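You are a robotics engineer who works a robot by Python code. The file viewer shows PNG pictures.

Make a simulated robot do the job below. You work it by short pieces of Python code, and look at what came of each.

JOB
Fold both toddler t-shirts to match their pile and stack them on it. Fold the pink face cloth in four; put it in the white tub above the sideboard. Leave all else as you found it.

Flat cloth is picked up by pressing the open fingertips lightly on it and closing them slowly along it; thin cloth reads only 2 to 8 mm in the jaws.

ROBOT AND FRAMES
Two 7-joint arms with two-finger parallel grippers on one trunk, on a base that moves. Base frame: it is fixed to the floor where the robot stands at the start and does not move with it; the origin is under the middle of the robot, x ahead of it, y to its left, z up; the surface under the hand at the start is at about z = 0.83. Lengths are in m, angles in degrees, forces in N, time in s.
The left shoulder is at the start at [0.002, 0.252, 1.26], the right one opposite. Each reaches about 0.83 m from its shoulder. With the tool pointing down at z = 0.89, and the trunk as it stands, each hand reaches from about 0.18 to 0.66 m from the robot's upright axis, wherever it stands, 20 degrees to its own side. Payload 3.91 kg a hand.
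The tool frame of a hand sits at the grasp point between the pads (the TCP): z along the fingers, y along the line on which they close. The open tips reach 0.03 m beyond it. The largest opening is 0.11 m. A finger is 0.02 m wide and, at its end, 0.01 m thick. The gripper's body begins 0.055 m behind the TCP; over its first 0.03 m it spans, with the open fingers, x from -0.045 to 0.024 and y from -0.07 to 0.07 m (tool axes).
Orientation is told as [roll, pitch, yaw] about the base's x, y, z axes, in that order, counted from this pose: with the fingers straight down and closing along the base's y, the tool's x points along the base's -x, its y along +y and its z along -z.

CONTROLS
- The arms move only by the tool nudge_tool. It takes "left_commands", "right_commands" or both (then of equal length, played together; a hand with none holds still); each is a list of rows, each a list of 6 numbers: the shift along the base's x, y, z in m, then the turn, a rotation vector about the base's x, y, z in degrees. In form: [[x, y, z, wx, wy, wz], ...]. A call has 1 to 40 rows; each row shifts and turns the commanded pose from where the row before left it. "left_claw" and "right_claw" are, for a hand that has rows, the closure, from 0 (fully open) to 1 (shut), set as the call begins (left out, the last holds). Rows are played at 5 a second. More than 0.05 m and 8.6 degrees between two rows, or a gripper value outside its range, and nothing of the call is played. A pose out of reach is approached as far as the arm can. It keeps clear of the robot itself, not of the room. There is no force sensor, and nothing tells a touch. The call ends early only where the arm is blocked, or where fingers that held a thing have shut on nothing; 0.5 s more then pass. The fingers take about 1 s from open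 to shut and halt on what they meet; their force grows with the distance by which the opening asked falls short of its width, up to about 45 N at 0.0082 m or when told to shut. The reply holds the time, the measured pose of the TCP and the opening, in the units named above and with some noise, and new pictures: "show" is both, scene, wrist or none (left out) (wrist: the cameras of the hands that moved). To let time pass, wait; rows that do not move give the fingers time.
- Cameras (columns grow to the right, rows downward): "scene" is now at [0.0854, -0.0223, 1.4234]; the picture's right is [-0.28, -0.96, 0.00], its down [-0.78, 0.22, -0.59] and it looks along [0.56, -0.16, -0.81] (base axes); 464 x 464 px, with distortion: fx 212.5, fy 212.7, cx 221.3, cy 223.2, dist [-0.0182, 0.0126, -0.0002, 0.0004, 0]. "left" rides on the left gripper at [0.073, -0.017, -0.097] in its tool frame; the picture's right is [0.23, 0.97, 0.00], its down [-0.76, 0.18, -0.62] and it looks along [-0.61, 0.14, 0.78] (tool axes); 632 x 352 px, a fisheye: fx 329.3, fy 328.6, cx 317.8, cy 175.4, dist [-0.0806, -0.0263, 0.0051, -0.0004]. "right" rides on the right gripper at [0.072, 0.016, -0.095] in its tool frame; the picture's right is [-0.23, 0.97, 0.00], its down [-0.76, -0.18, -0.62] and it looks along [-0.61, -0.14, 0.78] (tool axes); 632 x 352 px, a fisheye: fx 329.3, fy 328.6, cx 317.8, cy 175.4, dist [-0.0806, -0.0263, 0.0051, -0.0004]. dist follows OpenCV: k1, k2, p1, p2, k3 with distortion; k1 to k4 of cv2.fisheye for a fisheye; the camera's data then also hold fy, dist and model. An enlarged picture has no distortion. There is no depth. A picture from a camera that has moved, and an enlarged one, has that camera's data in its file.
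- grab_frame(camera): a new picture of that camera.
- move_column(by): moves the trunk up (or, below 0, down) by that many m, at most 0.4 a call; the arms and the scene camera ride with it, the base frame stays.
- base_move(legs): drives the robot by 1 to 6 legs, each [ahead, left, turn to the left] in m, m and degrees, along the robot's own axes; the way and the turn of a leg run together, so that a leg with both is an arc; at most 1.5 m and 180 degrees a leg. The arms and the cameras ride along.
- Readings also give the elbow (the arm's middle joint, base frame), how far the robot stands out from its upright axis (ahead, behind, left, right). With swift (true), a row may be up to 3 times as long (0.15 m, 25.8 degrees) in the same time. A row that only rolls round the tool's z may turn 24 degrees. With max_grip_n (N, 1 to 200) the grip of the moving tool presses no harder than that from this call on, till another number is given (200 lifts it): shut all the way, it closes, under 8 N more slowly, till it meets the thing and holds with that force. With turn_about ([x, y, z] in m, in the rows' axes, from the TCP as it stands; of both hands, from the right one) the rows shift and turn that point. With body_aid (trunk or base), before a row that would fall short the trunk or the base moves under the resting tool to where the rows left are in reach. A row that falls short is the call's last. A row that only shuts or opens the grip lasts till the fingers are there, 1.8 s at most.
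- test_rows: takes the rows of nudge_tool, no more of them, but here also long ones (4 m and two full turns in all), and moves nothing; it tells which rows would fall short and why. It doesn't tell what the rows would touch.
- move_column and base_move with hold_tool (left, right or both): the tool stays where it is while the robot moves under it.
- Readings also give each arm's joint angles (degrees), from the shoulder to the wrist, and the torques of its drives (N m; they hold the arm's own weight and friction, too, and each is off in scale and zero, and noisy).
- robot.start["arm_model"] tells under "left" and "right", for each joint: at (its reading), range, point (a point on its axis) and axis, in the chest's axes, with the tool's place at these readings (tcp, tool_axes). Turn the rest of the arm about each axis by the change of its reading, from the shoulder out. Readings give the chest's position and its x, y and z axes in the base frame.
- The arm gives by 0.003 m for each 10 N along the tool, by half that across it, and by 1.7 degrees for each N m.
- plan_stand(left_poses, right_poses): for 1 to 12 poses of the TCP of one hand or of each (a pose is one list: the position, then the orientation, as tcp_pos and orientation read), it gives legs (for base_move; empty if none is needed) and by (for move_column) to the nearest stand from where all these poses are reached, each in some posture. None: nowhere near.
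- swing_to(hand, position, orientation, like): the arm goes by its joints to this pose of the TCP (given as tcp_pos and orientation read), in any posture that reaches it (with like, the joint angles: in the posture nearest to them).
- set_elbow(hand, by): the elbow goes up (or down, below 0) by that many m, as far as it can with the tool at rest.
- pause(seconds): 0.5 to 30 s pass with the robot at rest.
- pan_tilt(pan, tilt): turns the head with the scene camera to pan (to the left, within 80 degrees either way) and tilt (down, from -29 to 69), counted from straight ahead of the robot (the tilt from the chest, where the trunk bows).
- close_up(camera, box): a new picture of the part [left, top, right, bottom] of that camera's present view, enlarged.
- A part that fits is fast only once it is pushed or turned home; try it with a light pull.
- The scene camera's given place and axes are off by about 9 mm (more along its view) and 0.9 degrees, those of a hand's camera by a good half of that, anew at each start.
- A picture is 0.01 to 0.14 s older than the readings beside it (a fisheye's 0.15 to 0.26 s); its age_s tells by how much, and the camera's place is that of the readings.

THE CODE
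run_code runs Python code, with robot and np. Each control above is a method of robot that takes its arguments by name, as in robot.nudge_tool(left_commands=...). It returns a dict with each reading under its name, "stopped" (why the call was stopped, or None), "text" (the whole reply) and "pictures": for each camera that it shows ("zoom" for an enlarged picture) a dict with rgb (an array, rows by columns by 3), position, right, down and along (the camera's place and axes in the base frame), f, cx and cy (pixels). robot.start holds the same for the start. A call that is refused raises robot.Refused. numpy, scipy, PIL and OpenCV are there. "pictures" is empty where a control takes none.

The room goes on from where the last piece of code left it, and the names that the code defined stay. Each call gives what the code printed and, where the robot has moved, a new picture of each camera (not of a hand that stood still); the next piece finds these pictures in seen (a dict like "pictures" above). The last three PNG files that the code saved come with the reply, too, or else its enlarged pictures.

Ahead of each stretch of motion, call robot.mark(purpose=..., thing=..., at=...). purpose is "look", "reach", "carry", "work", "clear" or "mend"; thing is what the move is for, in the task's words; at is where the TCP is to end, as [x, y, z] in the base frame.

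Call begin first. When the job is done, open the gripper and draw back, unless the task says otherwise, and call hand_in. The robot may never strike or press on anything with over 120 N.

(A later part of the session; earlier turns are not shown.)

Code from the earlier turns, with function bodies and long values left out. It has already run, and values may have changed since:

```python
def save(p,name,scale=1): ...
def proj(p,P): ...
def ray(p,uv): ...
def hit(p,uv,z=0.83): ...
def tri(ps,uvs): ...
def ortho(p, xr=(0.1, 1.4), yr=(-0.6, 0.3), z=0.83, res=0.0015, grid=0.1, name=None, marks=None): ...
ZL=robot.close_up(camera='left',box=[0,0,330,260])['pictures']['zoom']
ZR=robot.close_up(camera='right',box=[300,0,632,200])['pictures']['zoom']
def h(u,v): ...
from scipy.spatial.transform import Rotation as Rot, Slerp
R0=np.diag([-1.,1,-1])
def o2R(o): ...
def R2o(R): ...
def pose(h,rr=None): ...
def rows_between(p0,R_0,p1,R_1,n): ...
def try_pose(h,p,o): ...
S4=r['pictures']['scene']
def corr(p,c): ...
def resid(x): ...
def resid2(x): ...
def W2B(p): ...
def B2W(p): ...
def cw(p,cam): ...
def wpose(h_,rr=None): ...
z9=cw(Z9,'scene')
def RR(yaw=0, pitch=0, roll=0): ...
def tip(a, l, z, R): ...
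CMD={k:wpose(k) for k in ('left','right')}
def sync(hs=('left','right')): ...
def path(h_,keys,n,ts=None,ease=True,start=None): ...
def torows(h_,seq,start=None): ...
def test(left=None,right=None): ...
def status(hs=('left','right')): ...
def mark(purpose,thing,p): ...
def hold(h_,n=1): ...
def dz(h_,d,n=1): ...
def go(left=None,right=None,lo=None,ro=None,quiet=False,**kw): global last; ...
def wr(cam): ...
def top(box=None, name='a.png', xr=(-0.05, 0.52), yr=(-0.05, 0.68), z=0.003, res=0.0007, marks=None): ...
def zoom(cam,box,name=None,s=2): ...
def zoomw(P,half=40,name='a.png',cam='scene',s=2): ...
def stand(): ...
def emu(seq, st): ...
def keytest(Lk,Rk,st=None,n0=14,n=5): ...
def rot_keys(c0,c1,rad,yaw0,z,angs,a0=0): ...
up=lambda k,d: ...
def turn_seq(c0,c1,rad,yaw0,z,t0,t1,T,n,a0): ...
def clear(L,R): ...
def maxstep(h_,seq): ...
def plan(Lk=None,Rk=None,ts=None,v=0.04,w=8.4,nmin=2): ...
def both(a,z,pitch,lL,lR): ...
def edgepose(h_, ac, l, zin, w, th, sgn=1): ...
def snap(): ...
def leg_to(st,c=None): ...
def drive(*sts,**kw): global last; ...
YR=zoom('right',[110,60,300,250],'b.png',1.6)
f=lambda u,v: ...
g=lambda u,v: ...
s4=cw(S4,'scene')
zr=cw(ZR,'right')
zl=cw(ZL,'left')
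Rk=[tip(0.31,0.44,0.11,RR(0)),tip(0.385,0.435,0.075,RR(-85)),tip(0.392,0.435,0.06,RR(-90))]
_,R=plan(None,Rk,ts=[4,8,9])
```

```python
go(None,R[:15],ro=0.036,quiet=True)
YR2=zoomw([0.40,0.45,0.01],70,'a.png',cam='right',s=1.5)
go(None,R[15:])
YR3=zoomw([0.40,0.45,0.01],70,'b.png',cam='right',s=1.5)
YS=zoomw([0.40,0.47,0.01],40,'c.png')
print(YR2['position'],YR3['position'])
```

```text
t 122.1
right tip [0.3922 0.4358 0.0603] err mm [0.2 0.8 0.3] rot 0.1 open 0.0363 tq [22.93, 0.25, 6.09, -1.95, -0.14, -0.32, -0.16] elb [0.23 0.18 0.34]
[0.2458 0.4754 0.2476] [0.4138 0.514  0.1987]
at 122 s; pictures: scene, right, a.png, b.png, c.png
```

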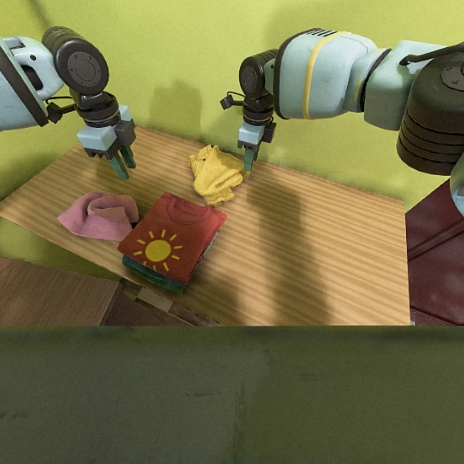

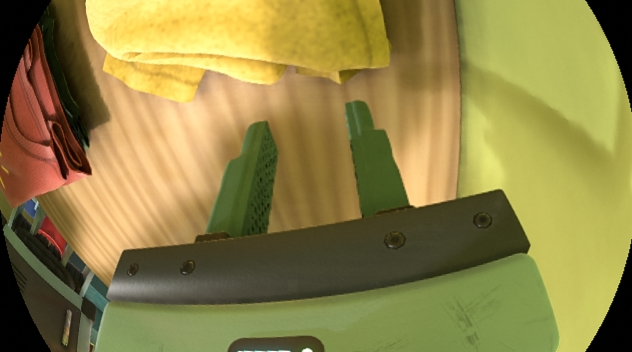

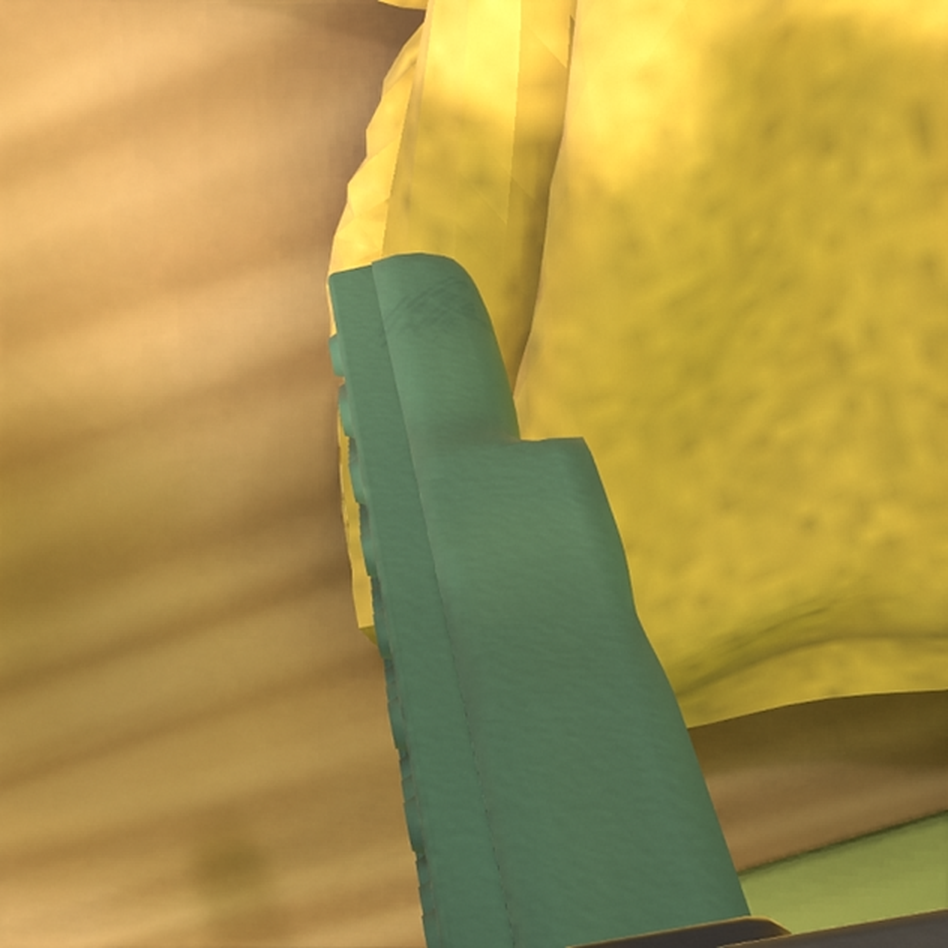

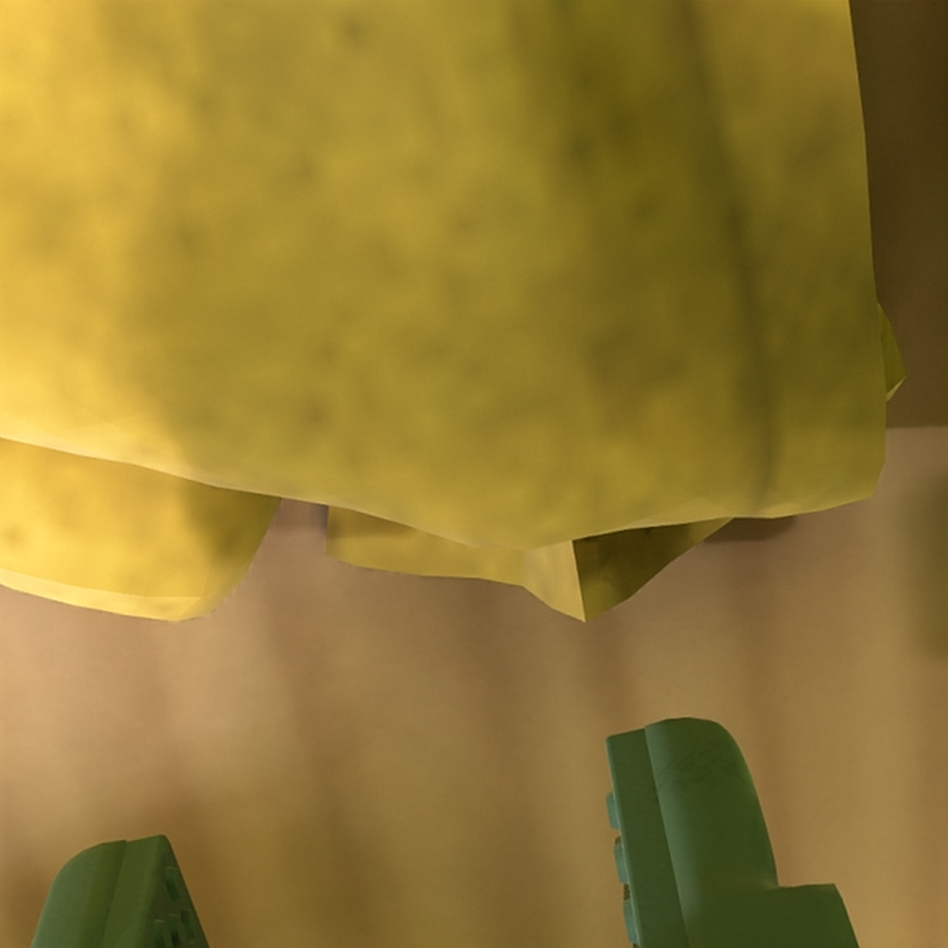

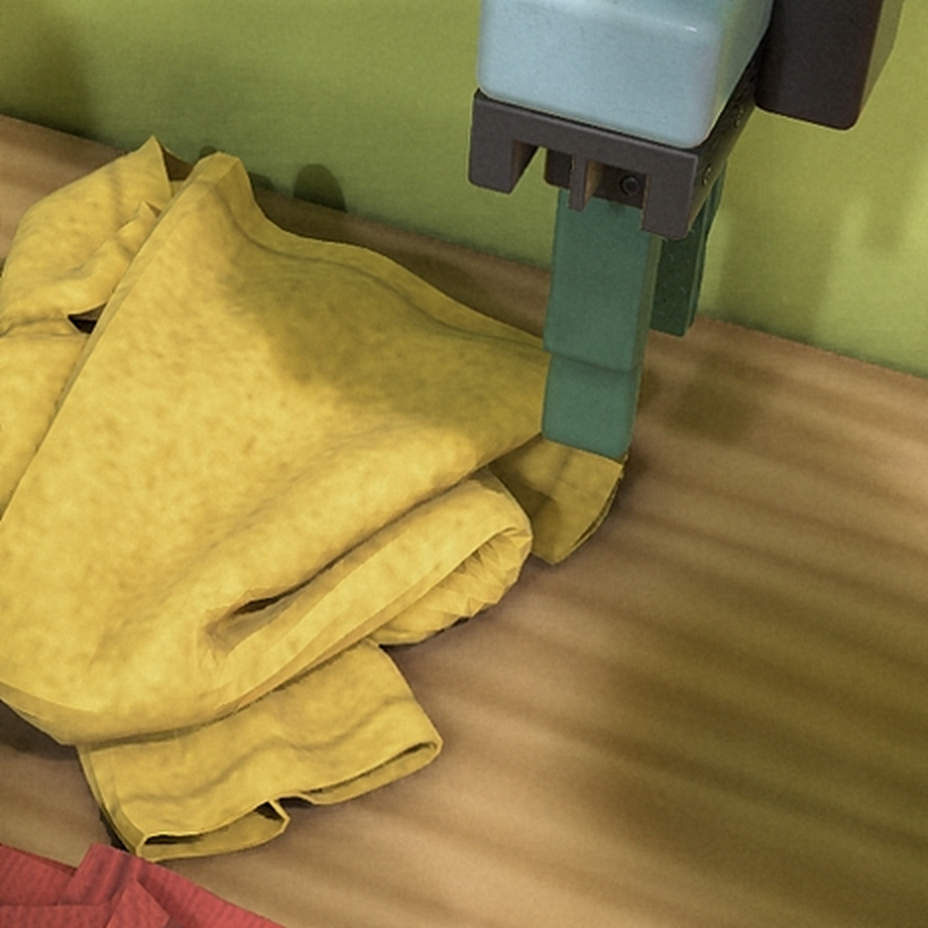

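```python
f15=lambda u,v:((u+0.5)/1.5-0.5,(v+0.5)/1.5-0.5)
print('P2',tri([YR,YR3,YS],[f(441,229),f15(327,553),h(555,564)]),hit(YR3,f15(327,553),0.002),hit(YR,f(441,229),0.002))
print('ridge',tri([YR,YR3,YS],[f(263,243),f15(584,621),h(626,458)]))
print('bulge',tri([YR,YR3,YS],[f(462,283),f15(190,620),h(530,522)]))
print('bend',tri([YR,YR3],[f(142,320),f15(871,497)]))
for z_ in (0.02,0.03): print(z_,hit(YR3,[f15(280,497),f15(490,548),f15(600,535),f15(740,518)],z_))
```

```text
P2 (array([0.3839, 0.4424, 0.0027]), [0.0014, 0.0025, 0.0028]) [[0.3825 0.4443 0.002 ]] [[0.3857 0.4435 0.002 ]]
ridge (array([0.4103, 0.4341, 0.0175]), [0.0001, 0.0028, 0.0028])
bulge (array([0.3724, 0.4468, 0.0255]), [0.001, 0.0026, 0.0025])
bend (array([0.4397, 0.4425, 0.0194]), [0.0014, 0.0014])
0.02 [[0.3824 0.4571 0.02  ]
 [0.4013 0.4474 0.02  ]
 [0.4122 0.4462 0.02  ]
 [0.4259 0.4448 0.02  ]]
0.03 [[0.3841 0.4603 0.03  ]
 [0.402  0.4512 0.03  ]
 [0.4123 0.45   0.03  ]
 [0.4252 0.4486 0.03  ]]
at 122 s; pictures: none, as the robot has not moved
```

```python
Rg=RR(-90,0,6)
_,R=plan(None,[tip(0.409,0.425,0.03,Rg),tip(0.41,0.426,0.007,Rg),tip(0.41,0.442,0.0055,Rg)],v=0.012)
test(None,R)
go(None,R,ro=0.029)
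a=zoom('right',[230,30,400,200],'a.png',1.5);z=zoomw([0.41,0.45,0.01],40,'b.png')
```

```text
max step [(np.float64(0.011), np.float64(1.2))] every row is in reach
t 124.7
right tip [0.4097 0.4425 0.0056] err mm [-0.3  0.7  0.2] rot 0.3 open 0.0294 tq [22.96, -0.16, 6.16, -1.99, 0.08, -0.2, -0.24] elb [0.23 0.18 0.3 ]
at 125 s; pictures: scene, right, a.png, b.png
```

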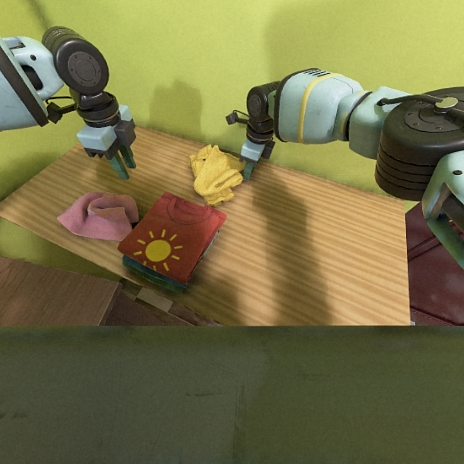

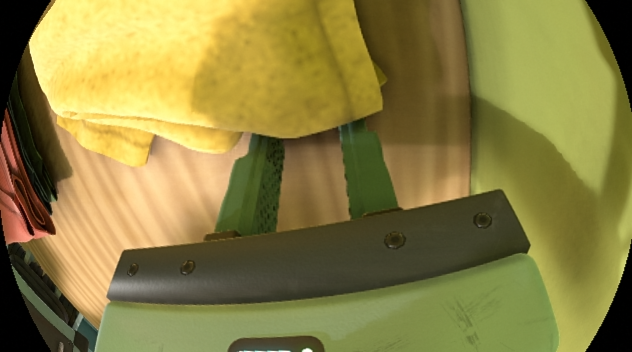

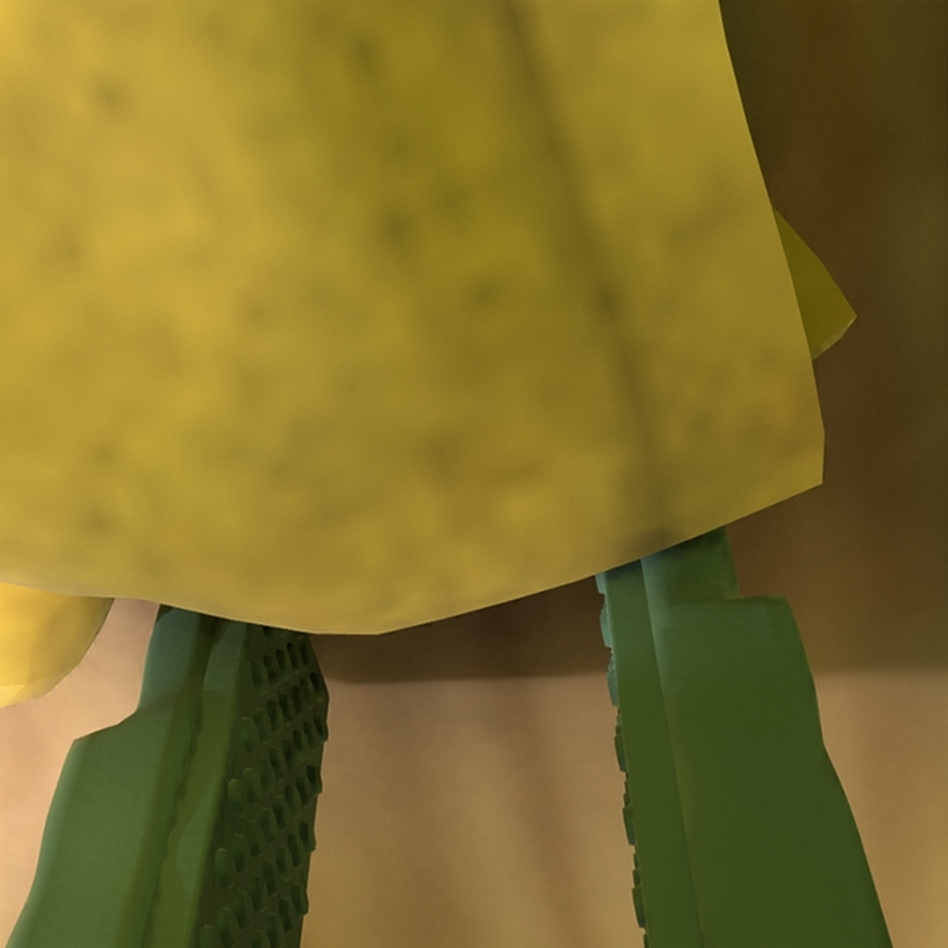

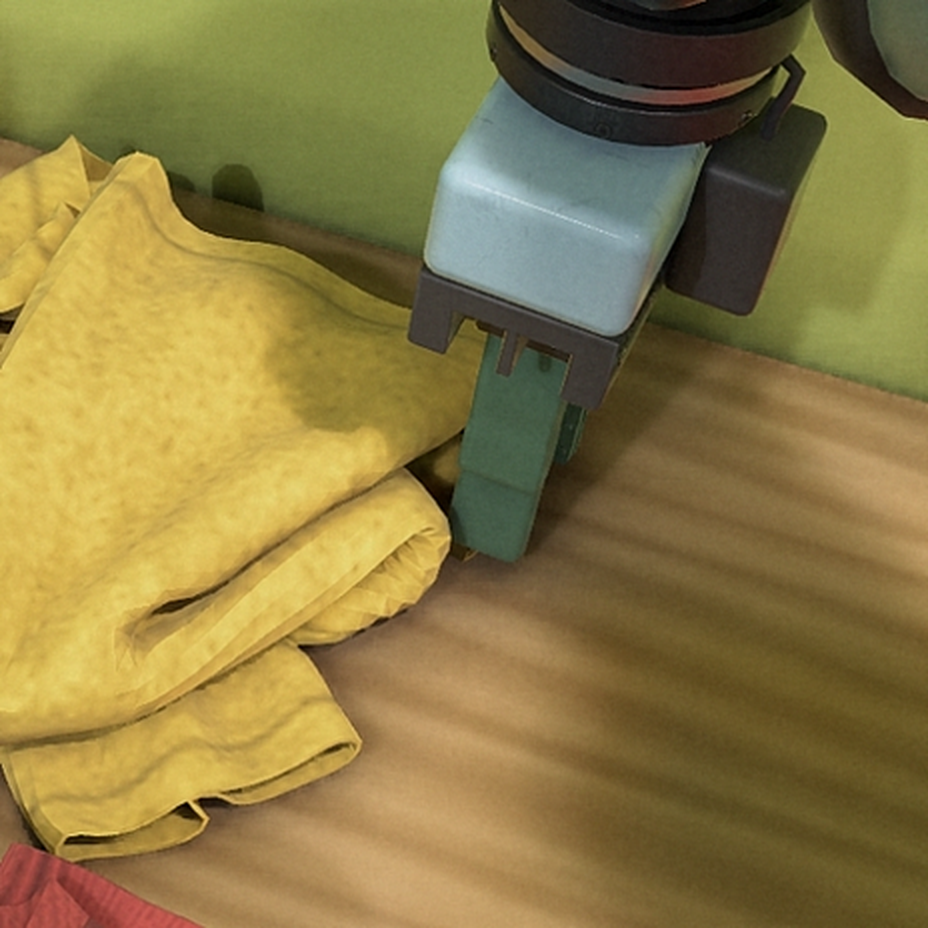

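```python
print(proj(a,[[0.4103,0.4341,0.0175],[0.41,0.446,0.015],[0.4013,0.4474,0.02],[0.4397,0.4425,0.0194],[0.384,0.4435,0.002],[0.3724,0.4468,0.0255]])*1.5)
print(proj(z,[[0.4103,0.4341,0.0175],[0.384,0.4435,0.002],[0.3724,0.4468,0.0255]])*2)
z=zoomw([0.41,0.45,0.01],60,'b.png',cam='left',s=1.5)
```

```text
[[485.4152 709.1254]
 [452.9531 585.6516]
 [352.3121 615.0427]
 [788.0643 575.2387]
 [216.5312 603.8464]
 [ 37.8376 711.8656]]
[[534.6149 461.7285]
 [459.126  561.3147]
 [438.8889 520.1962]]
at 125 s; pictures: b.png
```

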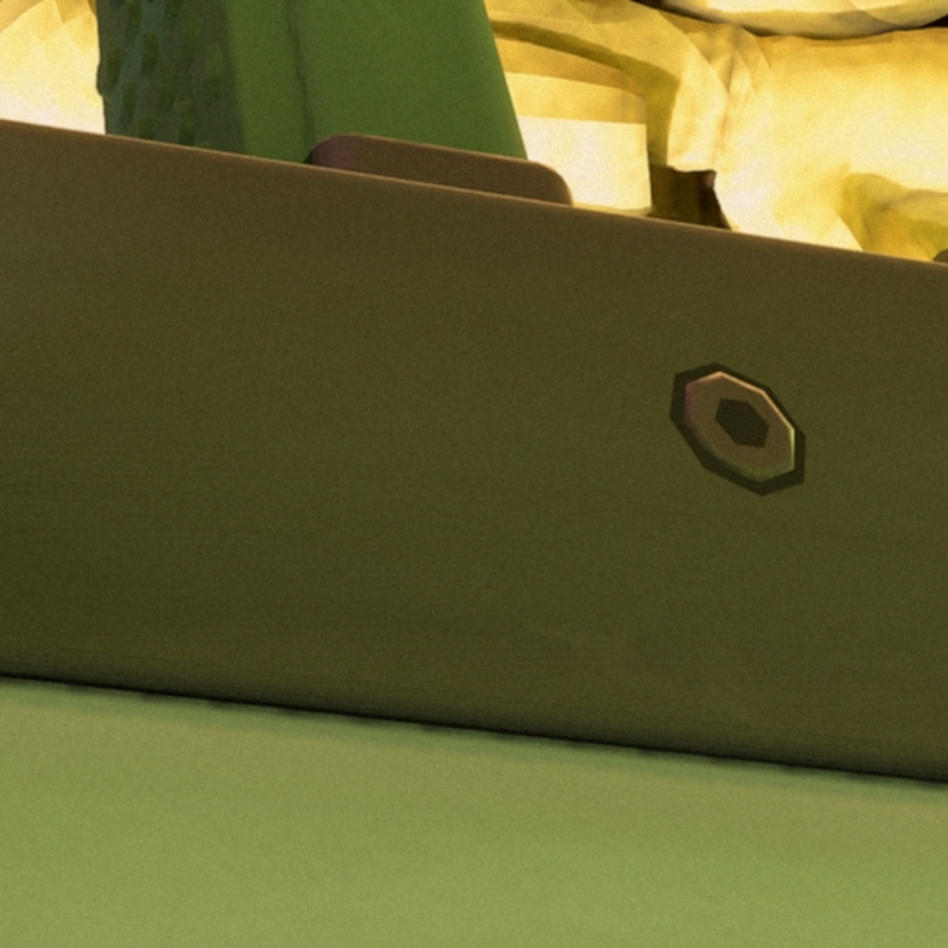

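```python
mark('mend','yellow toddler t-shirt, hem corner',tip(0.40,0.39,0.0,RR(-90)))
Rg=RR(-90,-2,-2)
go(None,path('right',[tip(0.411,0.445,0.0055,Rg),tip(0.411,0.445,0.0005,Rg)],3))
go(None,path('right',[tip(0.40,0.40,0.0005,Rg)],6))
a=zoom('right',[200,10,420,230],'a.png',1.5);z=zoomw([0.39,0.44,0.01],45,'b.png')
```

```text
t 125.7
right tip [0.4109 0.4453 0.0024] err mm [-0.1  0.3  1.9] rot 0.1 open 0.0294 tq [21.82, -1.02, 3.41, -1.53, -0.19, -0.19, -0.14] elb [0.2  0.23 0.28]
t 127.3
right tip [0.4004 0.4017 0.0027] err mm [0.3 1.7 2.2] rot 0.3 open 0.0294 tq [20.54, 0.08, 4.54, -1.92, -0.13, -0.58, -0.17] elb [0.24 0.16 0.32]
at 128 s; pictures: scene, right, a.png, b.png
```

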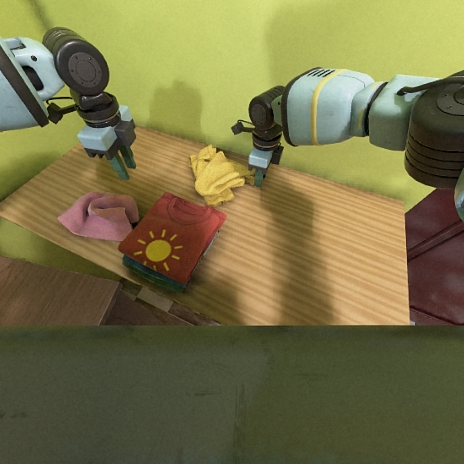

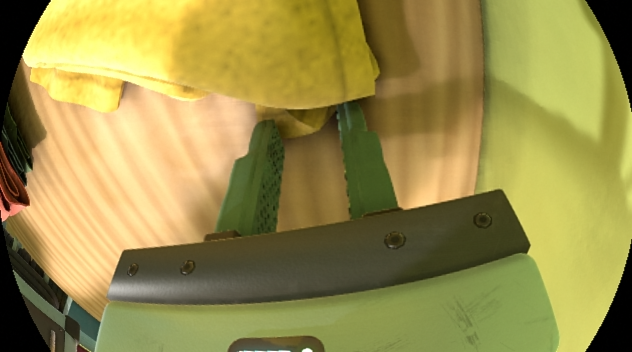

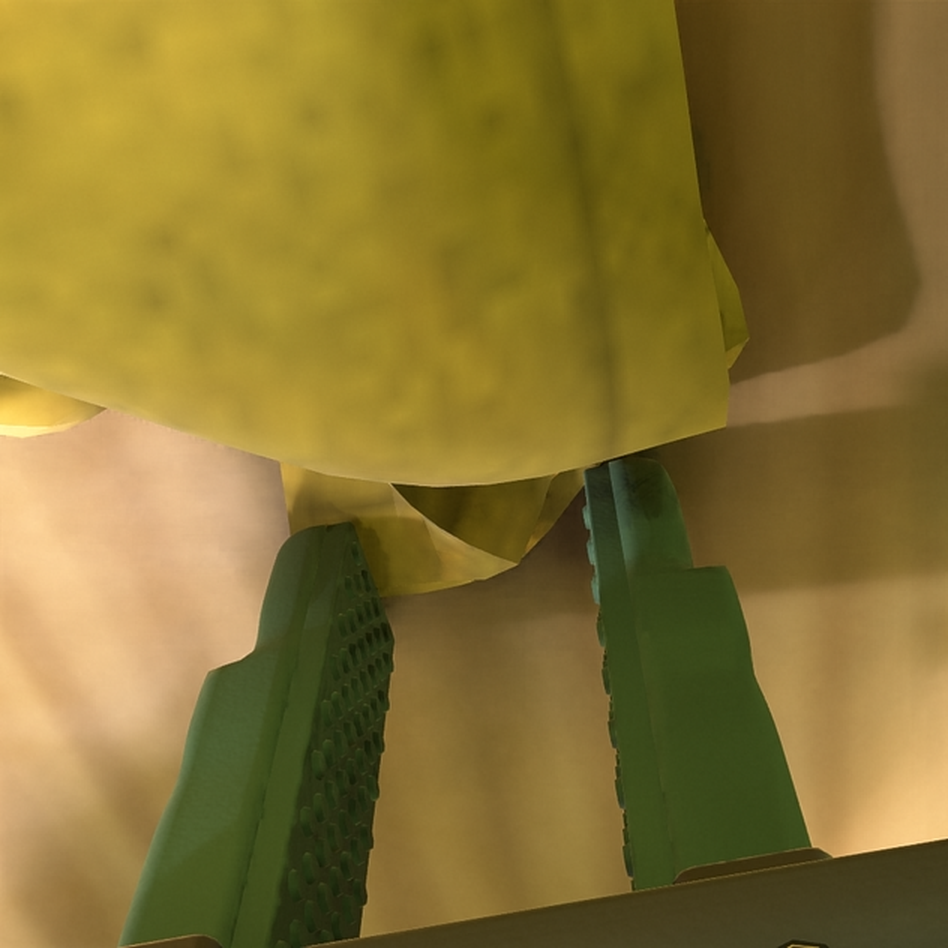

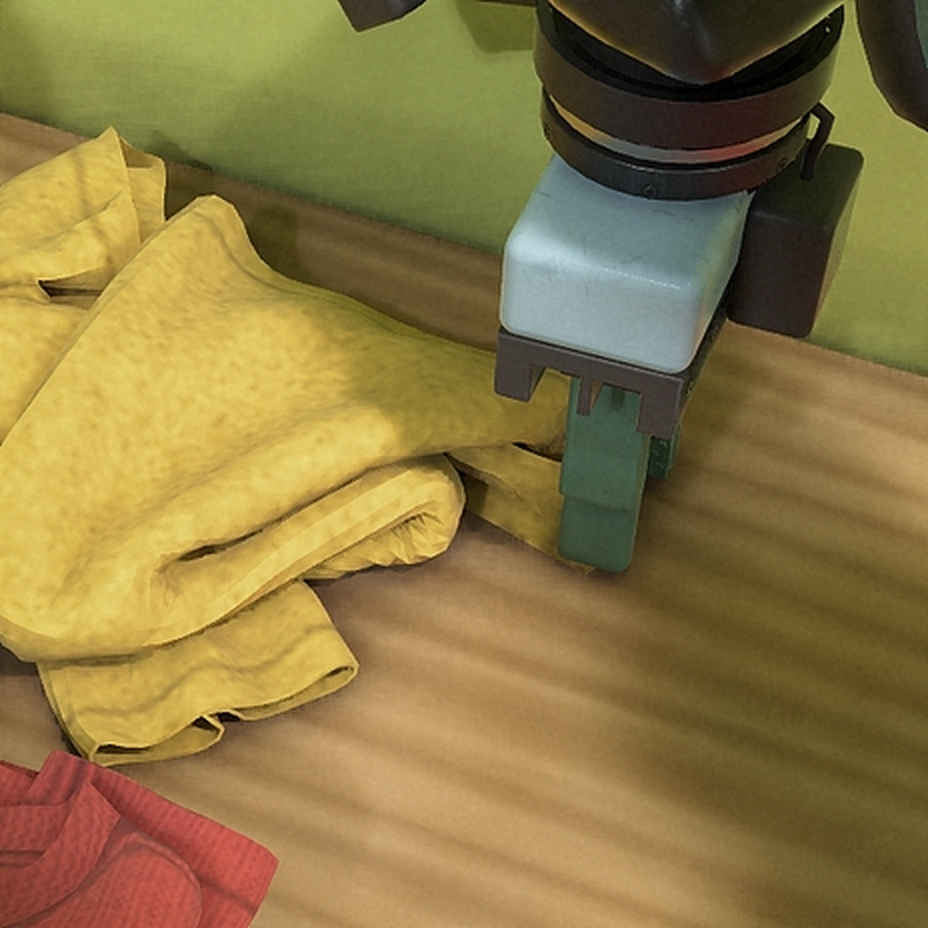

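```python
mark('reach','yellow toddler t-shirt, hem corner',CMD['right'])
go(None,hold('right'),ro=0.016,quiet=True)
go(None,hold('right'),ro=0)
a=zoom('right',[220,40,390,210],'a.png',1.5)
```

```text
t 129.3
right tip [0.3998 0.4006 0.0024] err mm [-0.2  0.5  1.9] rot 0.3 open 0.0027 tq [20.02, -1.68, 5.21, -2.27, -0.03, -0.34, -0.18] elb [0.24 0.16 0.32]
at 129 s; pictures: scene, right, a.png
```

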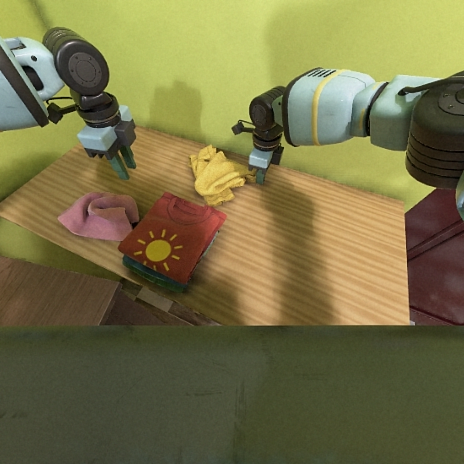

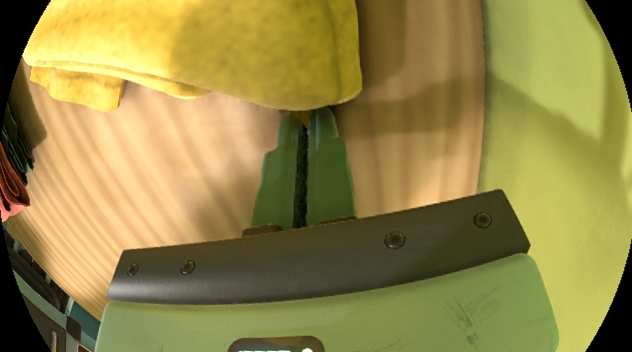

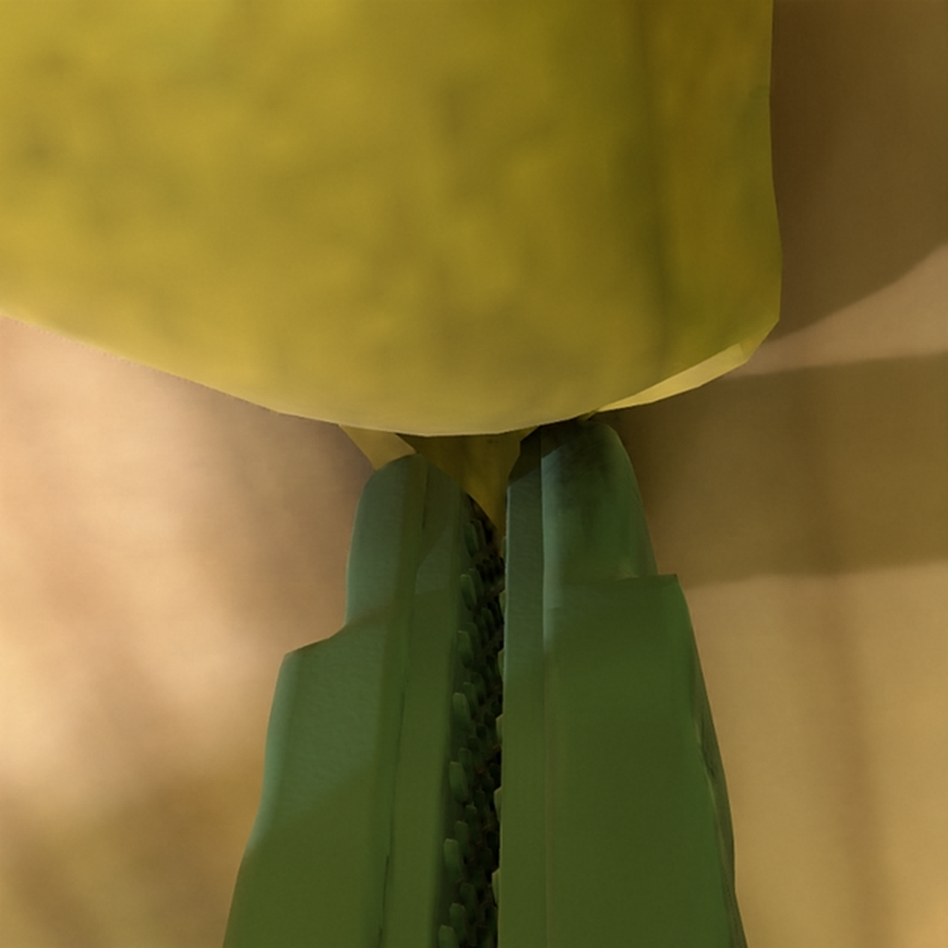

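```python
mark('work','yellow toddler t-shirt, spread it out',tip(0.35,0.2,0.22,RR(-40)))
_,R=plan(None,[tip(0.39,0.36,0.05,RR(-80,-3)),tip(0.37,0.28,0.14,RR(-55,-8)),tip(0.355,0.19,0.22,RR(-30,-12))],v=0.028)
clear(hold('left',len(R)),R);test(None,R)
go(None,R)
z=zoomw([0.36,0.40,0.05],85,'a.png')
a=zoom('left',[380,100,600,320],'b.png',1.5)
```

```text
min hand distance 0.349, nearest to wall a=0.466
max step [(np.float64(0.027), np.float64(5.6))] every row is in reach
t 132.6
right tip [0.355  0.1899 0.2199] err mm [-0.  -0.1 -0.1] rot 0.2 open 0.0027 tq [15.73, -5.85, 8.78, -2.35, -0.07, -0.33, -0.09] elb [ 0.2  -0.1   0.44]
at 133 s; pictures: scene, right, a.png, b.png
```

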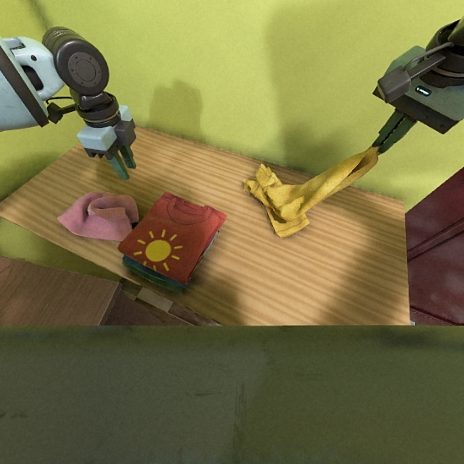

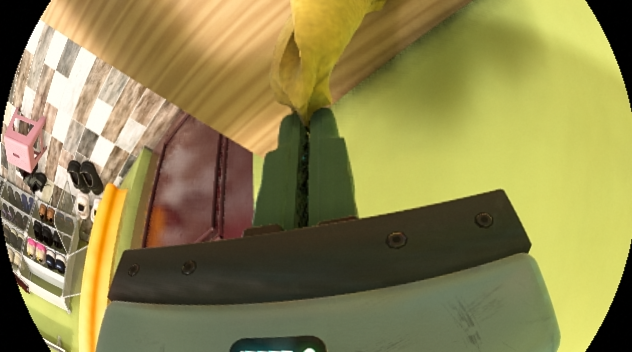

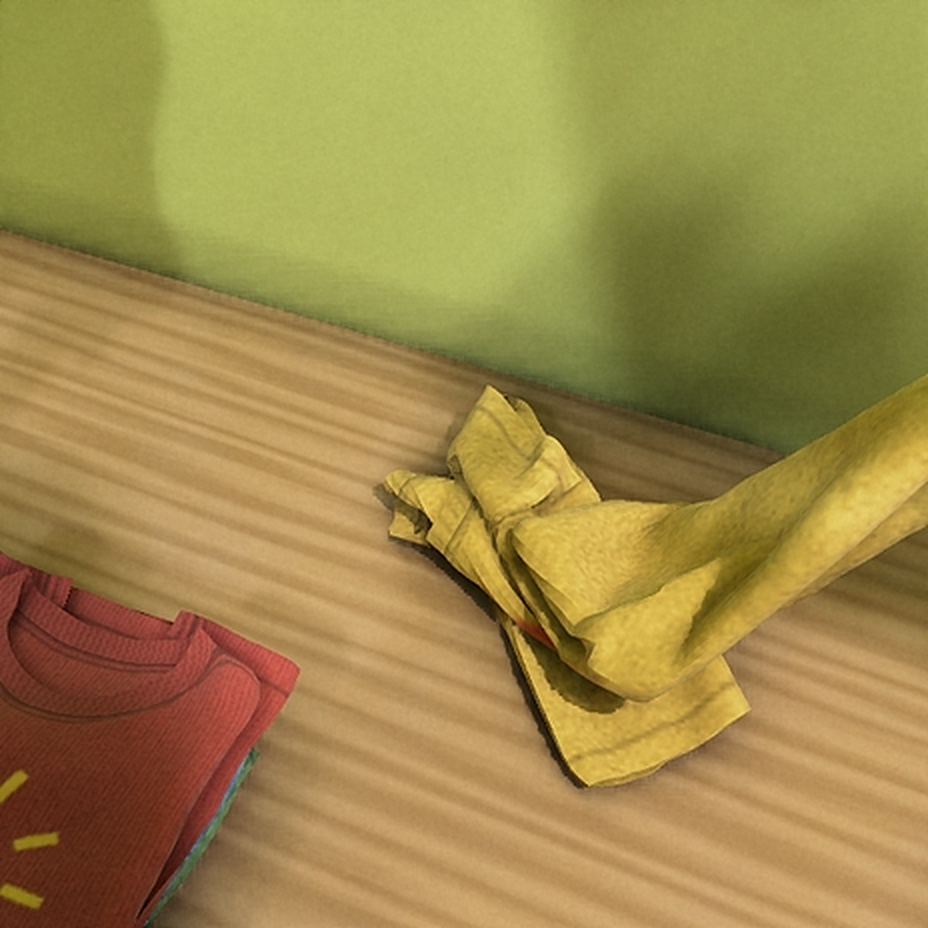

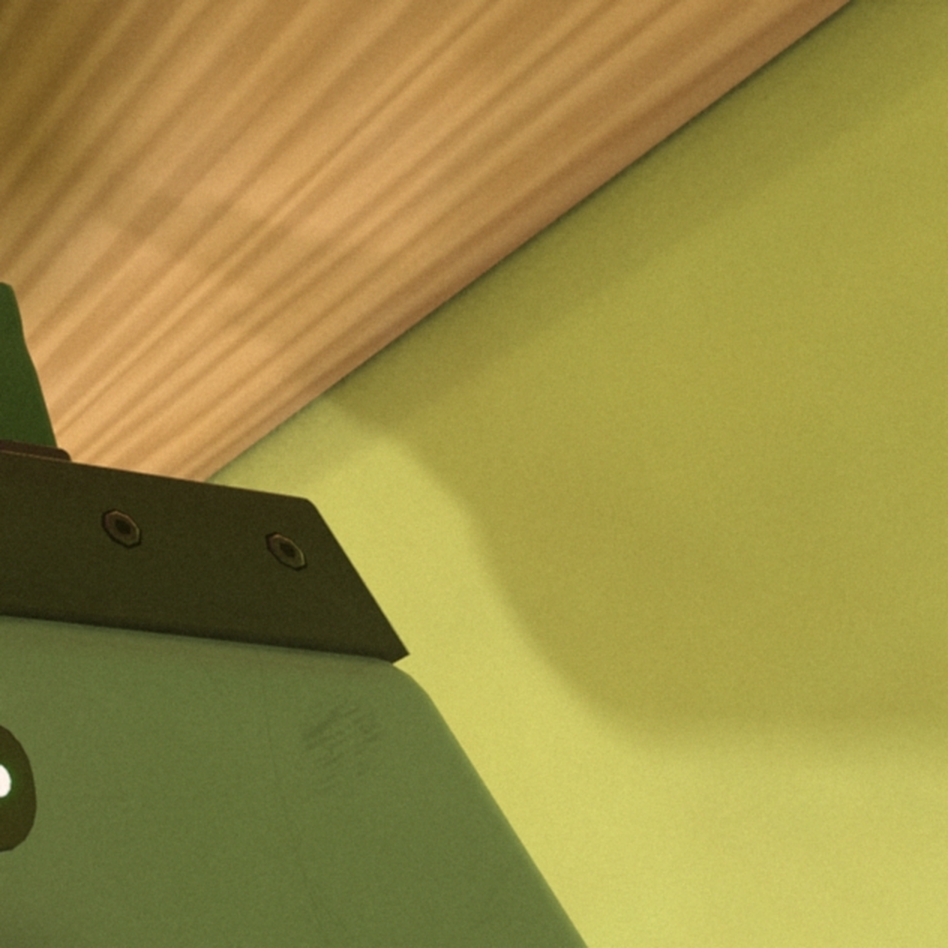

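```python
z=zoomw([0.36,0.28,0.13],65,'a.png')
a=zoom('right',[200,0,460,140],'b.png',1.5)
```

```text
at 133 s; pictures: a.png, b.png
```

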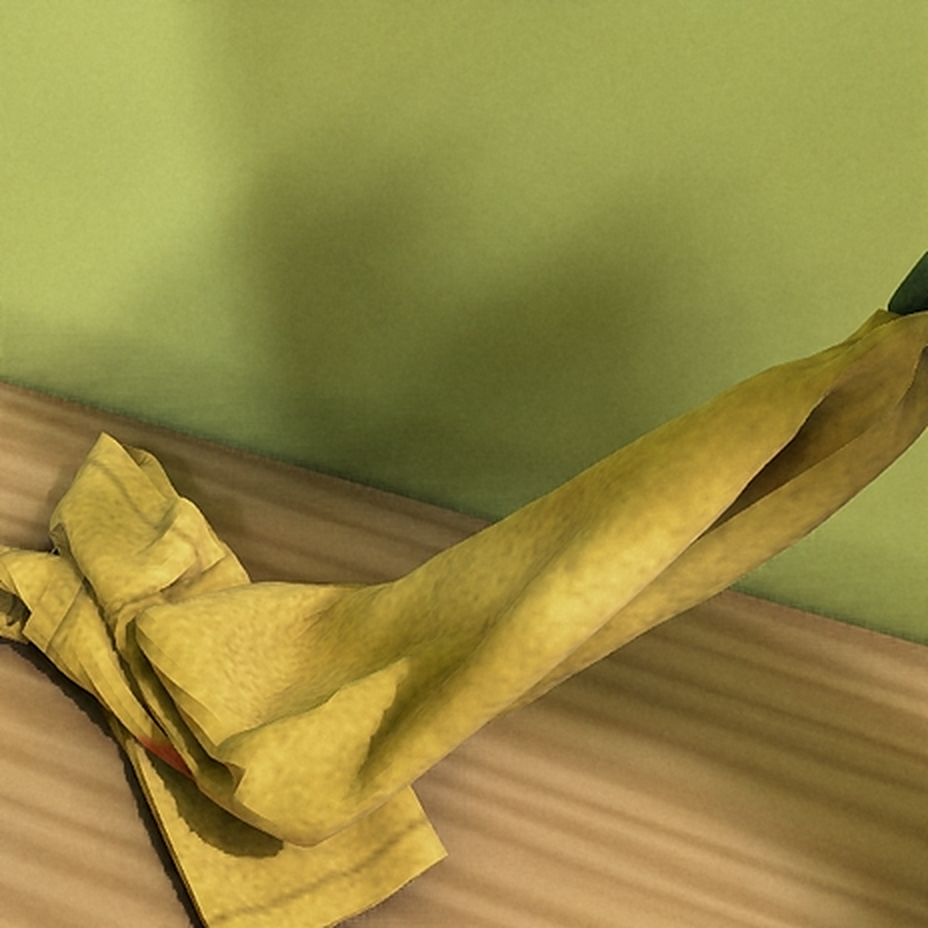

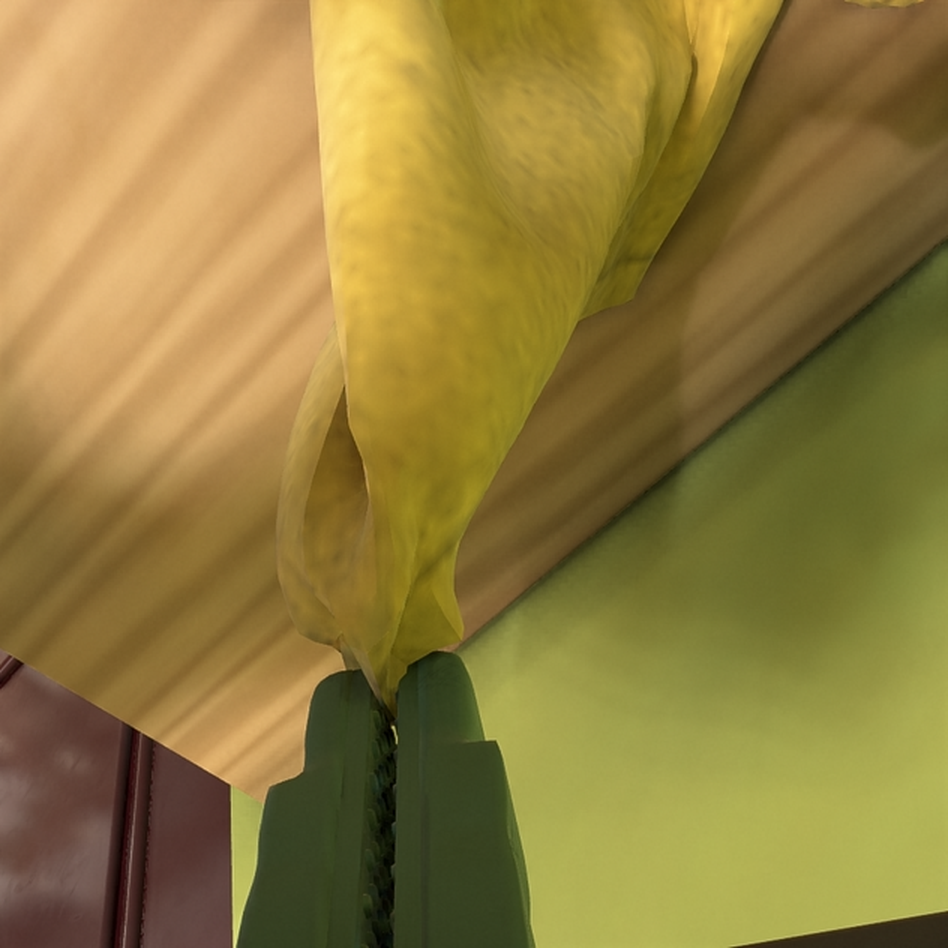

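```python
mark('work','yellow toddler t-shirt, spread it out',tip(0.30,0.28,0.53,RR(0,-55)))
last=robot.move_column(by=0.1);sync();status();print(last['stopped'],last['trunk travel left (down, up)'])
_,R=plan(None,[tip(0.33,0.24,0.43,RR(-15,-35)),tip(0.30,0.28,0.53,RR(0,-55))],v=0.03)
test(None,R)
```

```text
left tip [0.195  0.6698 0.2068] err mm [0. 0. 0.] rot 0.0 open 0.0279 tq [22.34, 0.83, 6.5, 0.56, -0.09, 0.09, 0.02] elb [-0.11  0.72  0.37]
right tip [0.3565 0.1904 0.3166] err mm [0. 0. 0.] rot 0.0 open 0.0027 tq [18.15, -0.83, 9.3, 1.13, -0.18, -0.35, -0.18] elb [ 0.19 -0.08  0.44]
None [-0.514, 0.0]
max step [(np.float64(0.029), np.float64(6.5))] every row is in reach
at 135 s; pictures: scene, right, left
```

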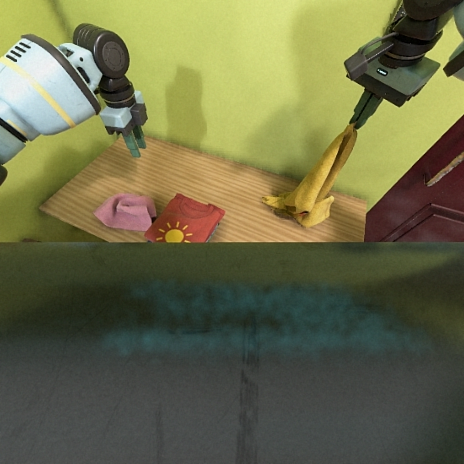

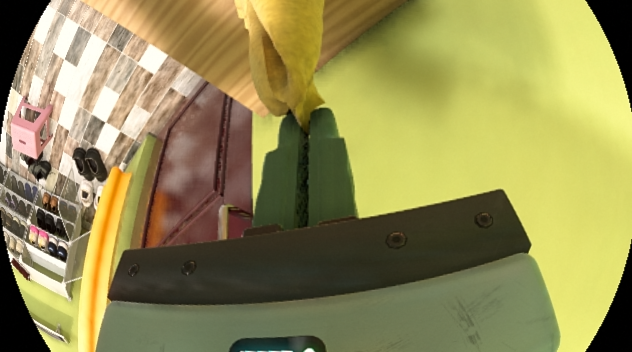

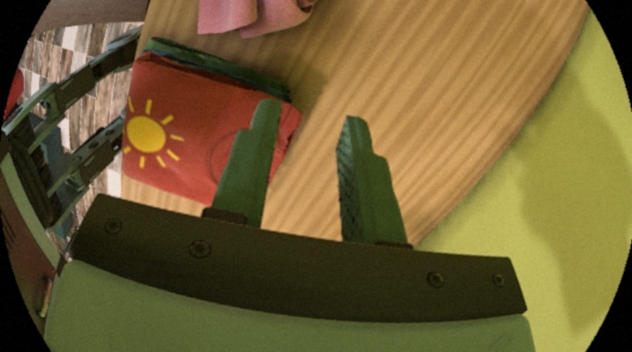

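```python
def Rdir(az,el,spin=0):
    # fingers point at azimuth az (0 = to the wall, + = left), el below the horizontal; spin 0: camera underneath, closing horizontally
    return Rot.from_euler('z',az,degrees=True).as_matrix()@Rot.from_euler('y',-(90-el),degrees=True).as_matrix()@Rot.from_euler('z',spin,degrees=True).as_matrix()@R0
L,R=plan([tip(0.18,0.57,0.24,Rdir(-65,60)),tip(0.18,0.47,0.27,Rdir(-50,25))],[tip(0.33,0.24,0.43,RR(-15,-35)),tip(0.30,0.28,0.53,RR(0,-55))],v=0.03)
clear(L,R);test(L,R)
go(L,R,lo=0.07)
last=robot.pan_tilt(pan=-12,tilt=33)
z=zoomw([0.30,0.28,0.27],125,'a.png')
a=zoom('left',[100,0,520,240],'b.png',1.5)
```

```text
min hand distance 0.390, nearest to wall a=0.404
max step [(np.float64(0.021), np.float64(8.2)), (np.float64(0.026), np.float64(5.9))] every row is in reach
t 140.3
left tip [0.1794 0.4695 0.2739] err mm [-0.6 -0.6  4. ] rot 0.4 open 0.0699 tq [15.46, 3.34, 5.93, 1.84, 0.38, 1.05, -0.06] elb [-0.21  0.73  0.24]
right tip [0.299  0.2798 0.5338] err mm [-1.1 -0.4  3.8] rot 0.3 open 0.0027 tq [15.28, -1.36, 7.8, -3.05, -0.88, -0.33, -0.2] elb [ 0.16 -0.02  0.6 ]
at 143 s; pictures: scene, right, left, a.png, b.png
```

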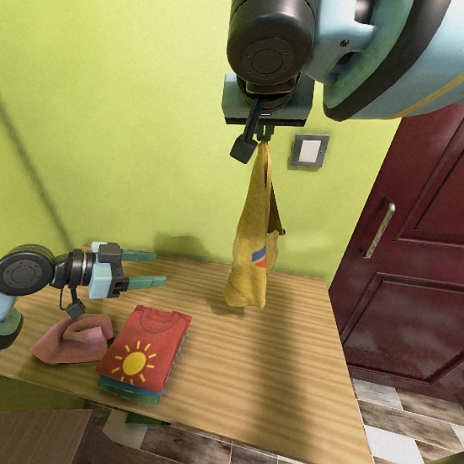

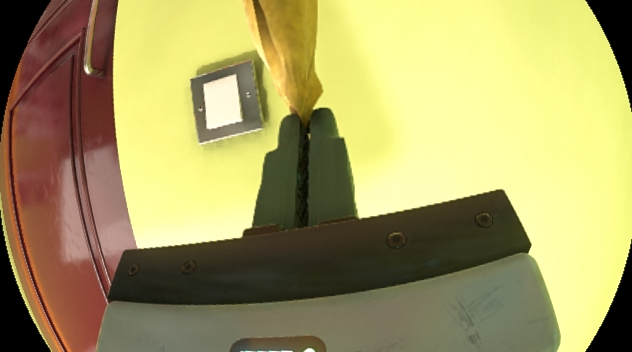

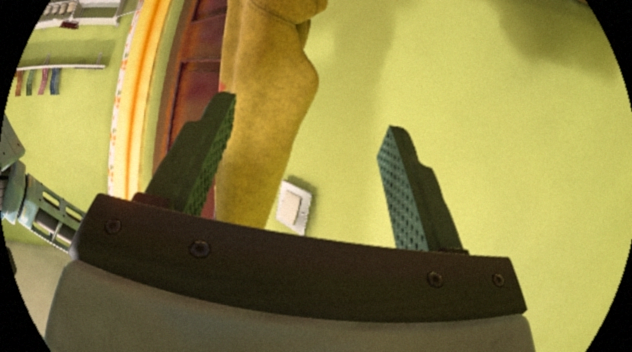

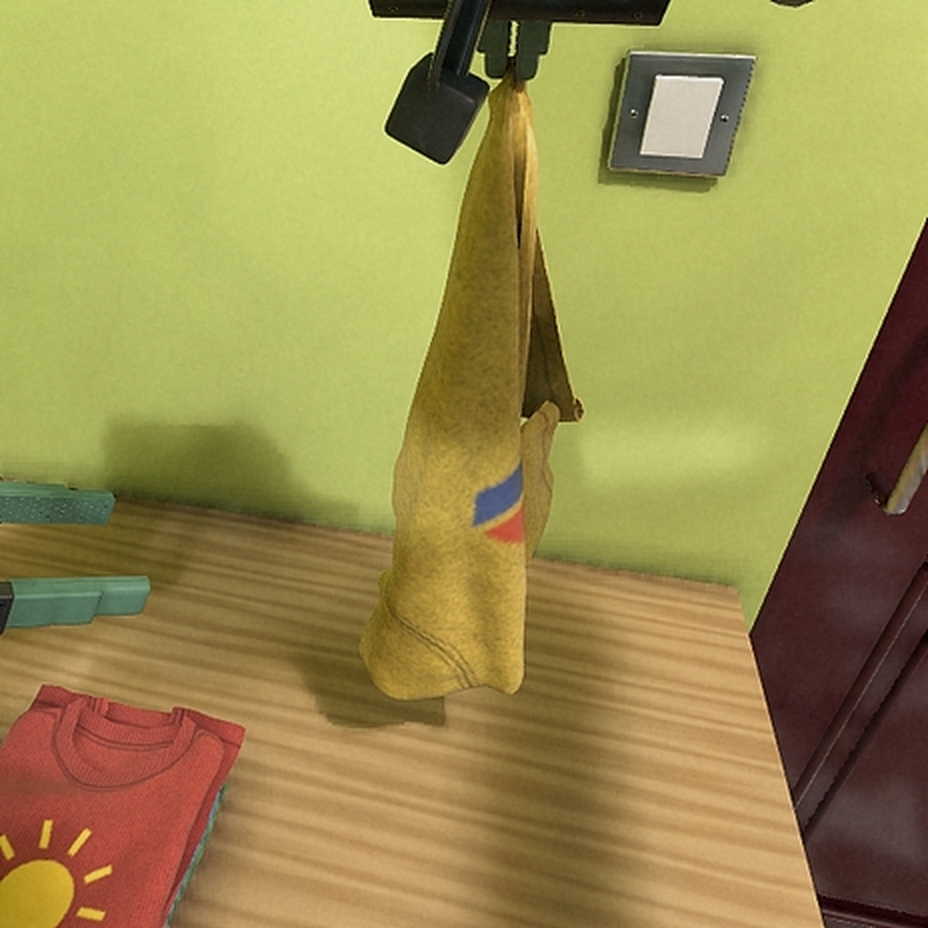

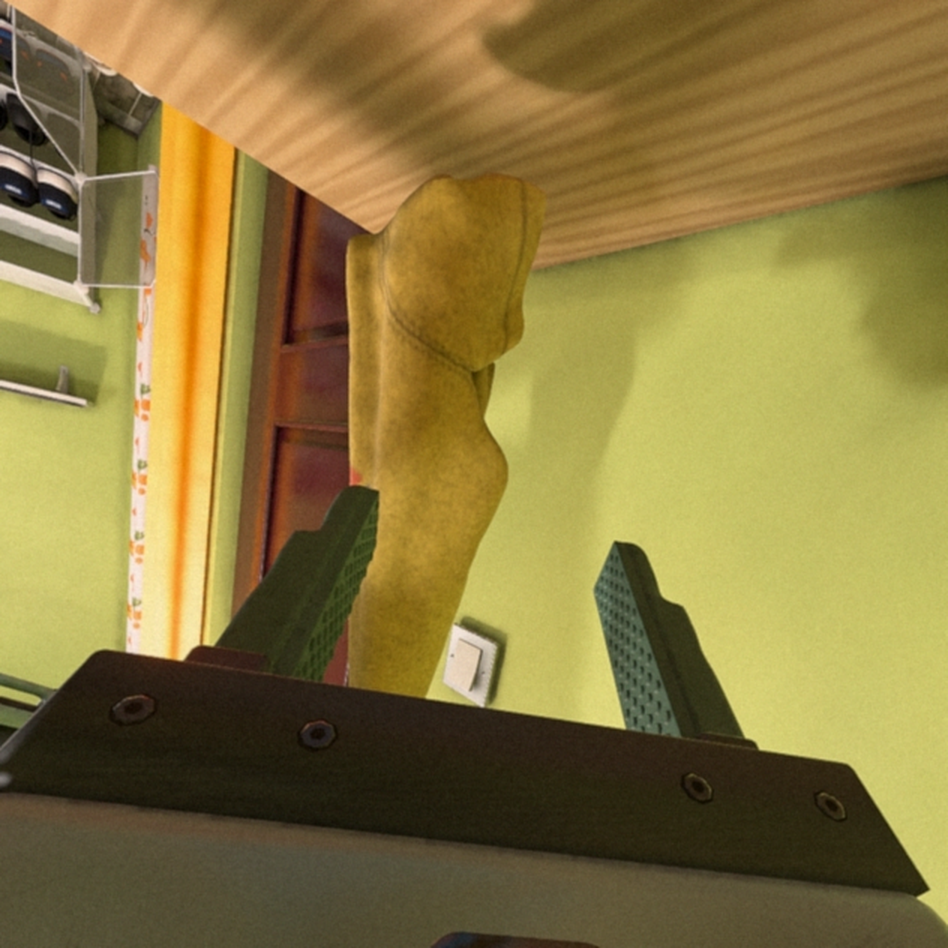

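```python
c=proj(cw(robot.grab_frame(camera='scene')['pictures']['scene'],'scene'),[0.3,0.28,0.3])[0];print(c)
z1_=zoom('scene',[235,180,315,260],'a.png')
a1_=zoom('right',[130,0,470,260],'b.png',1.5)
```

```text
[252.3728 236.3804]
at 145 s; pictures: a.png, b.png
```

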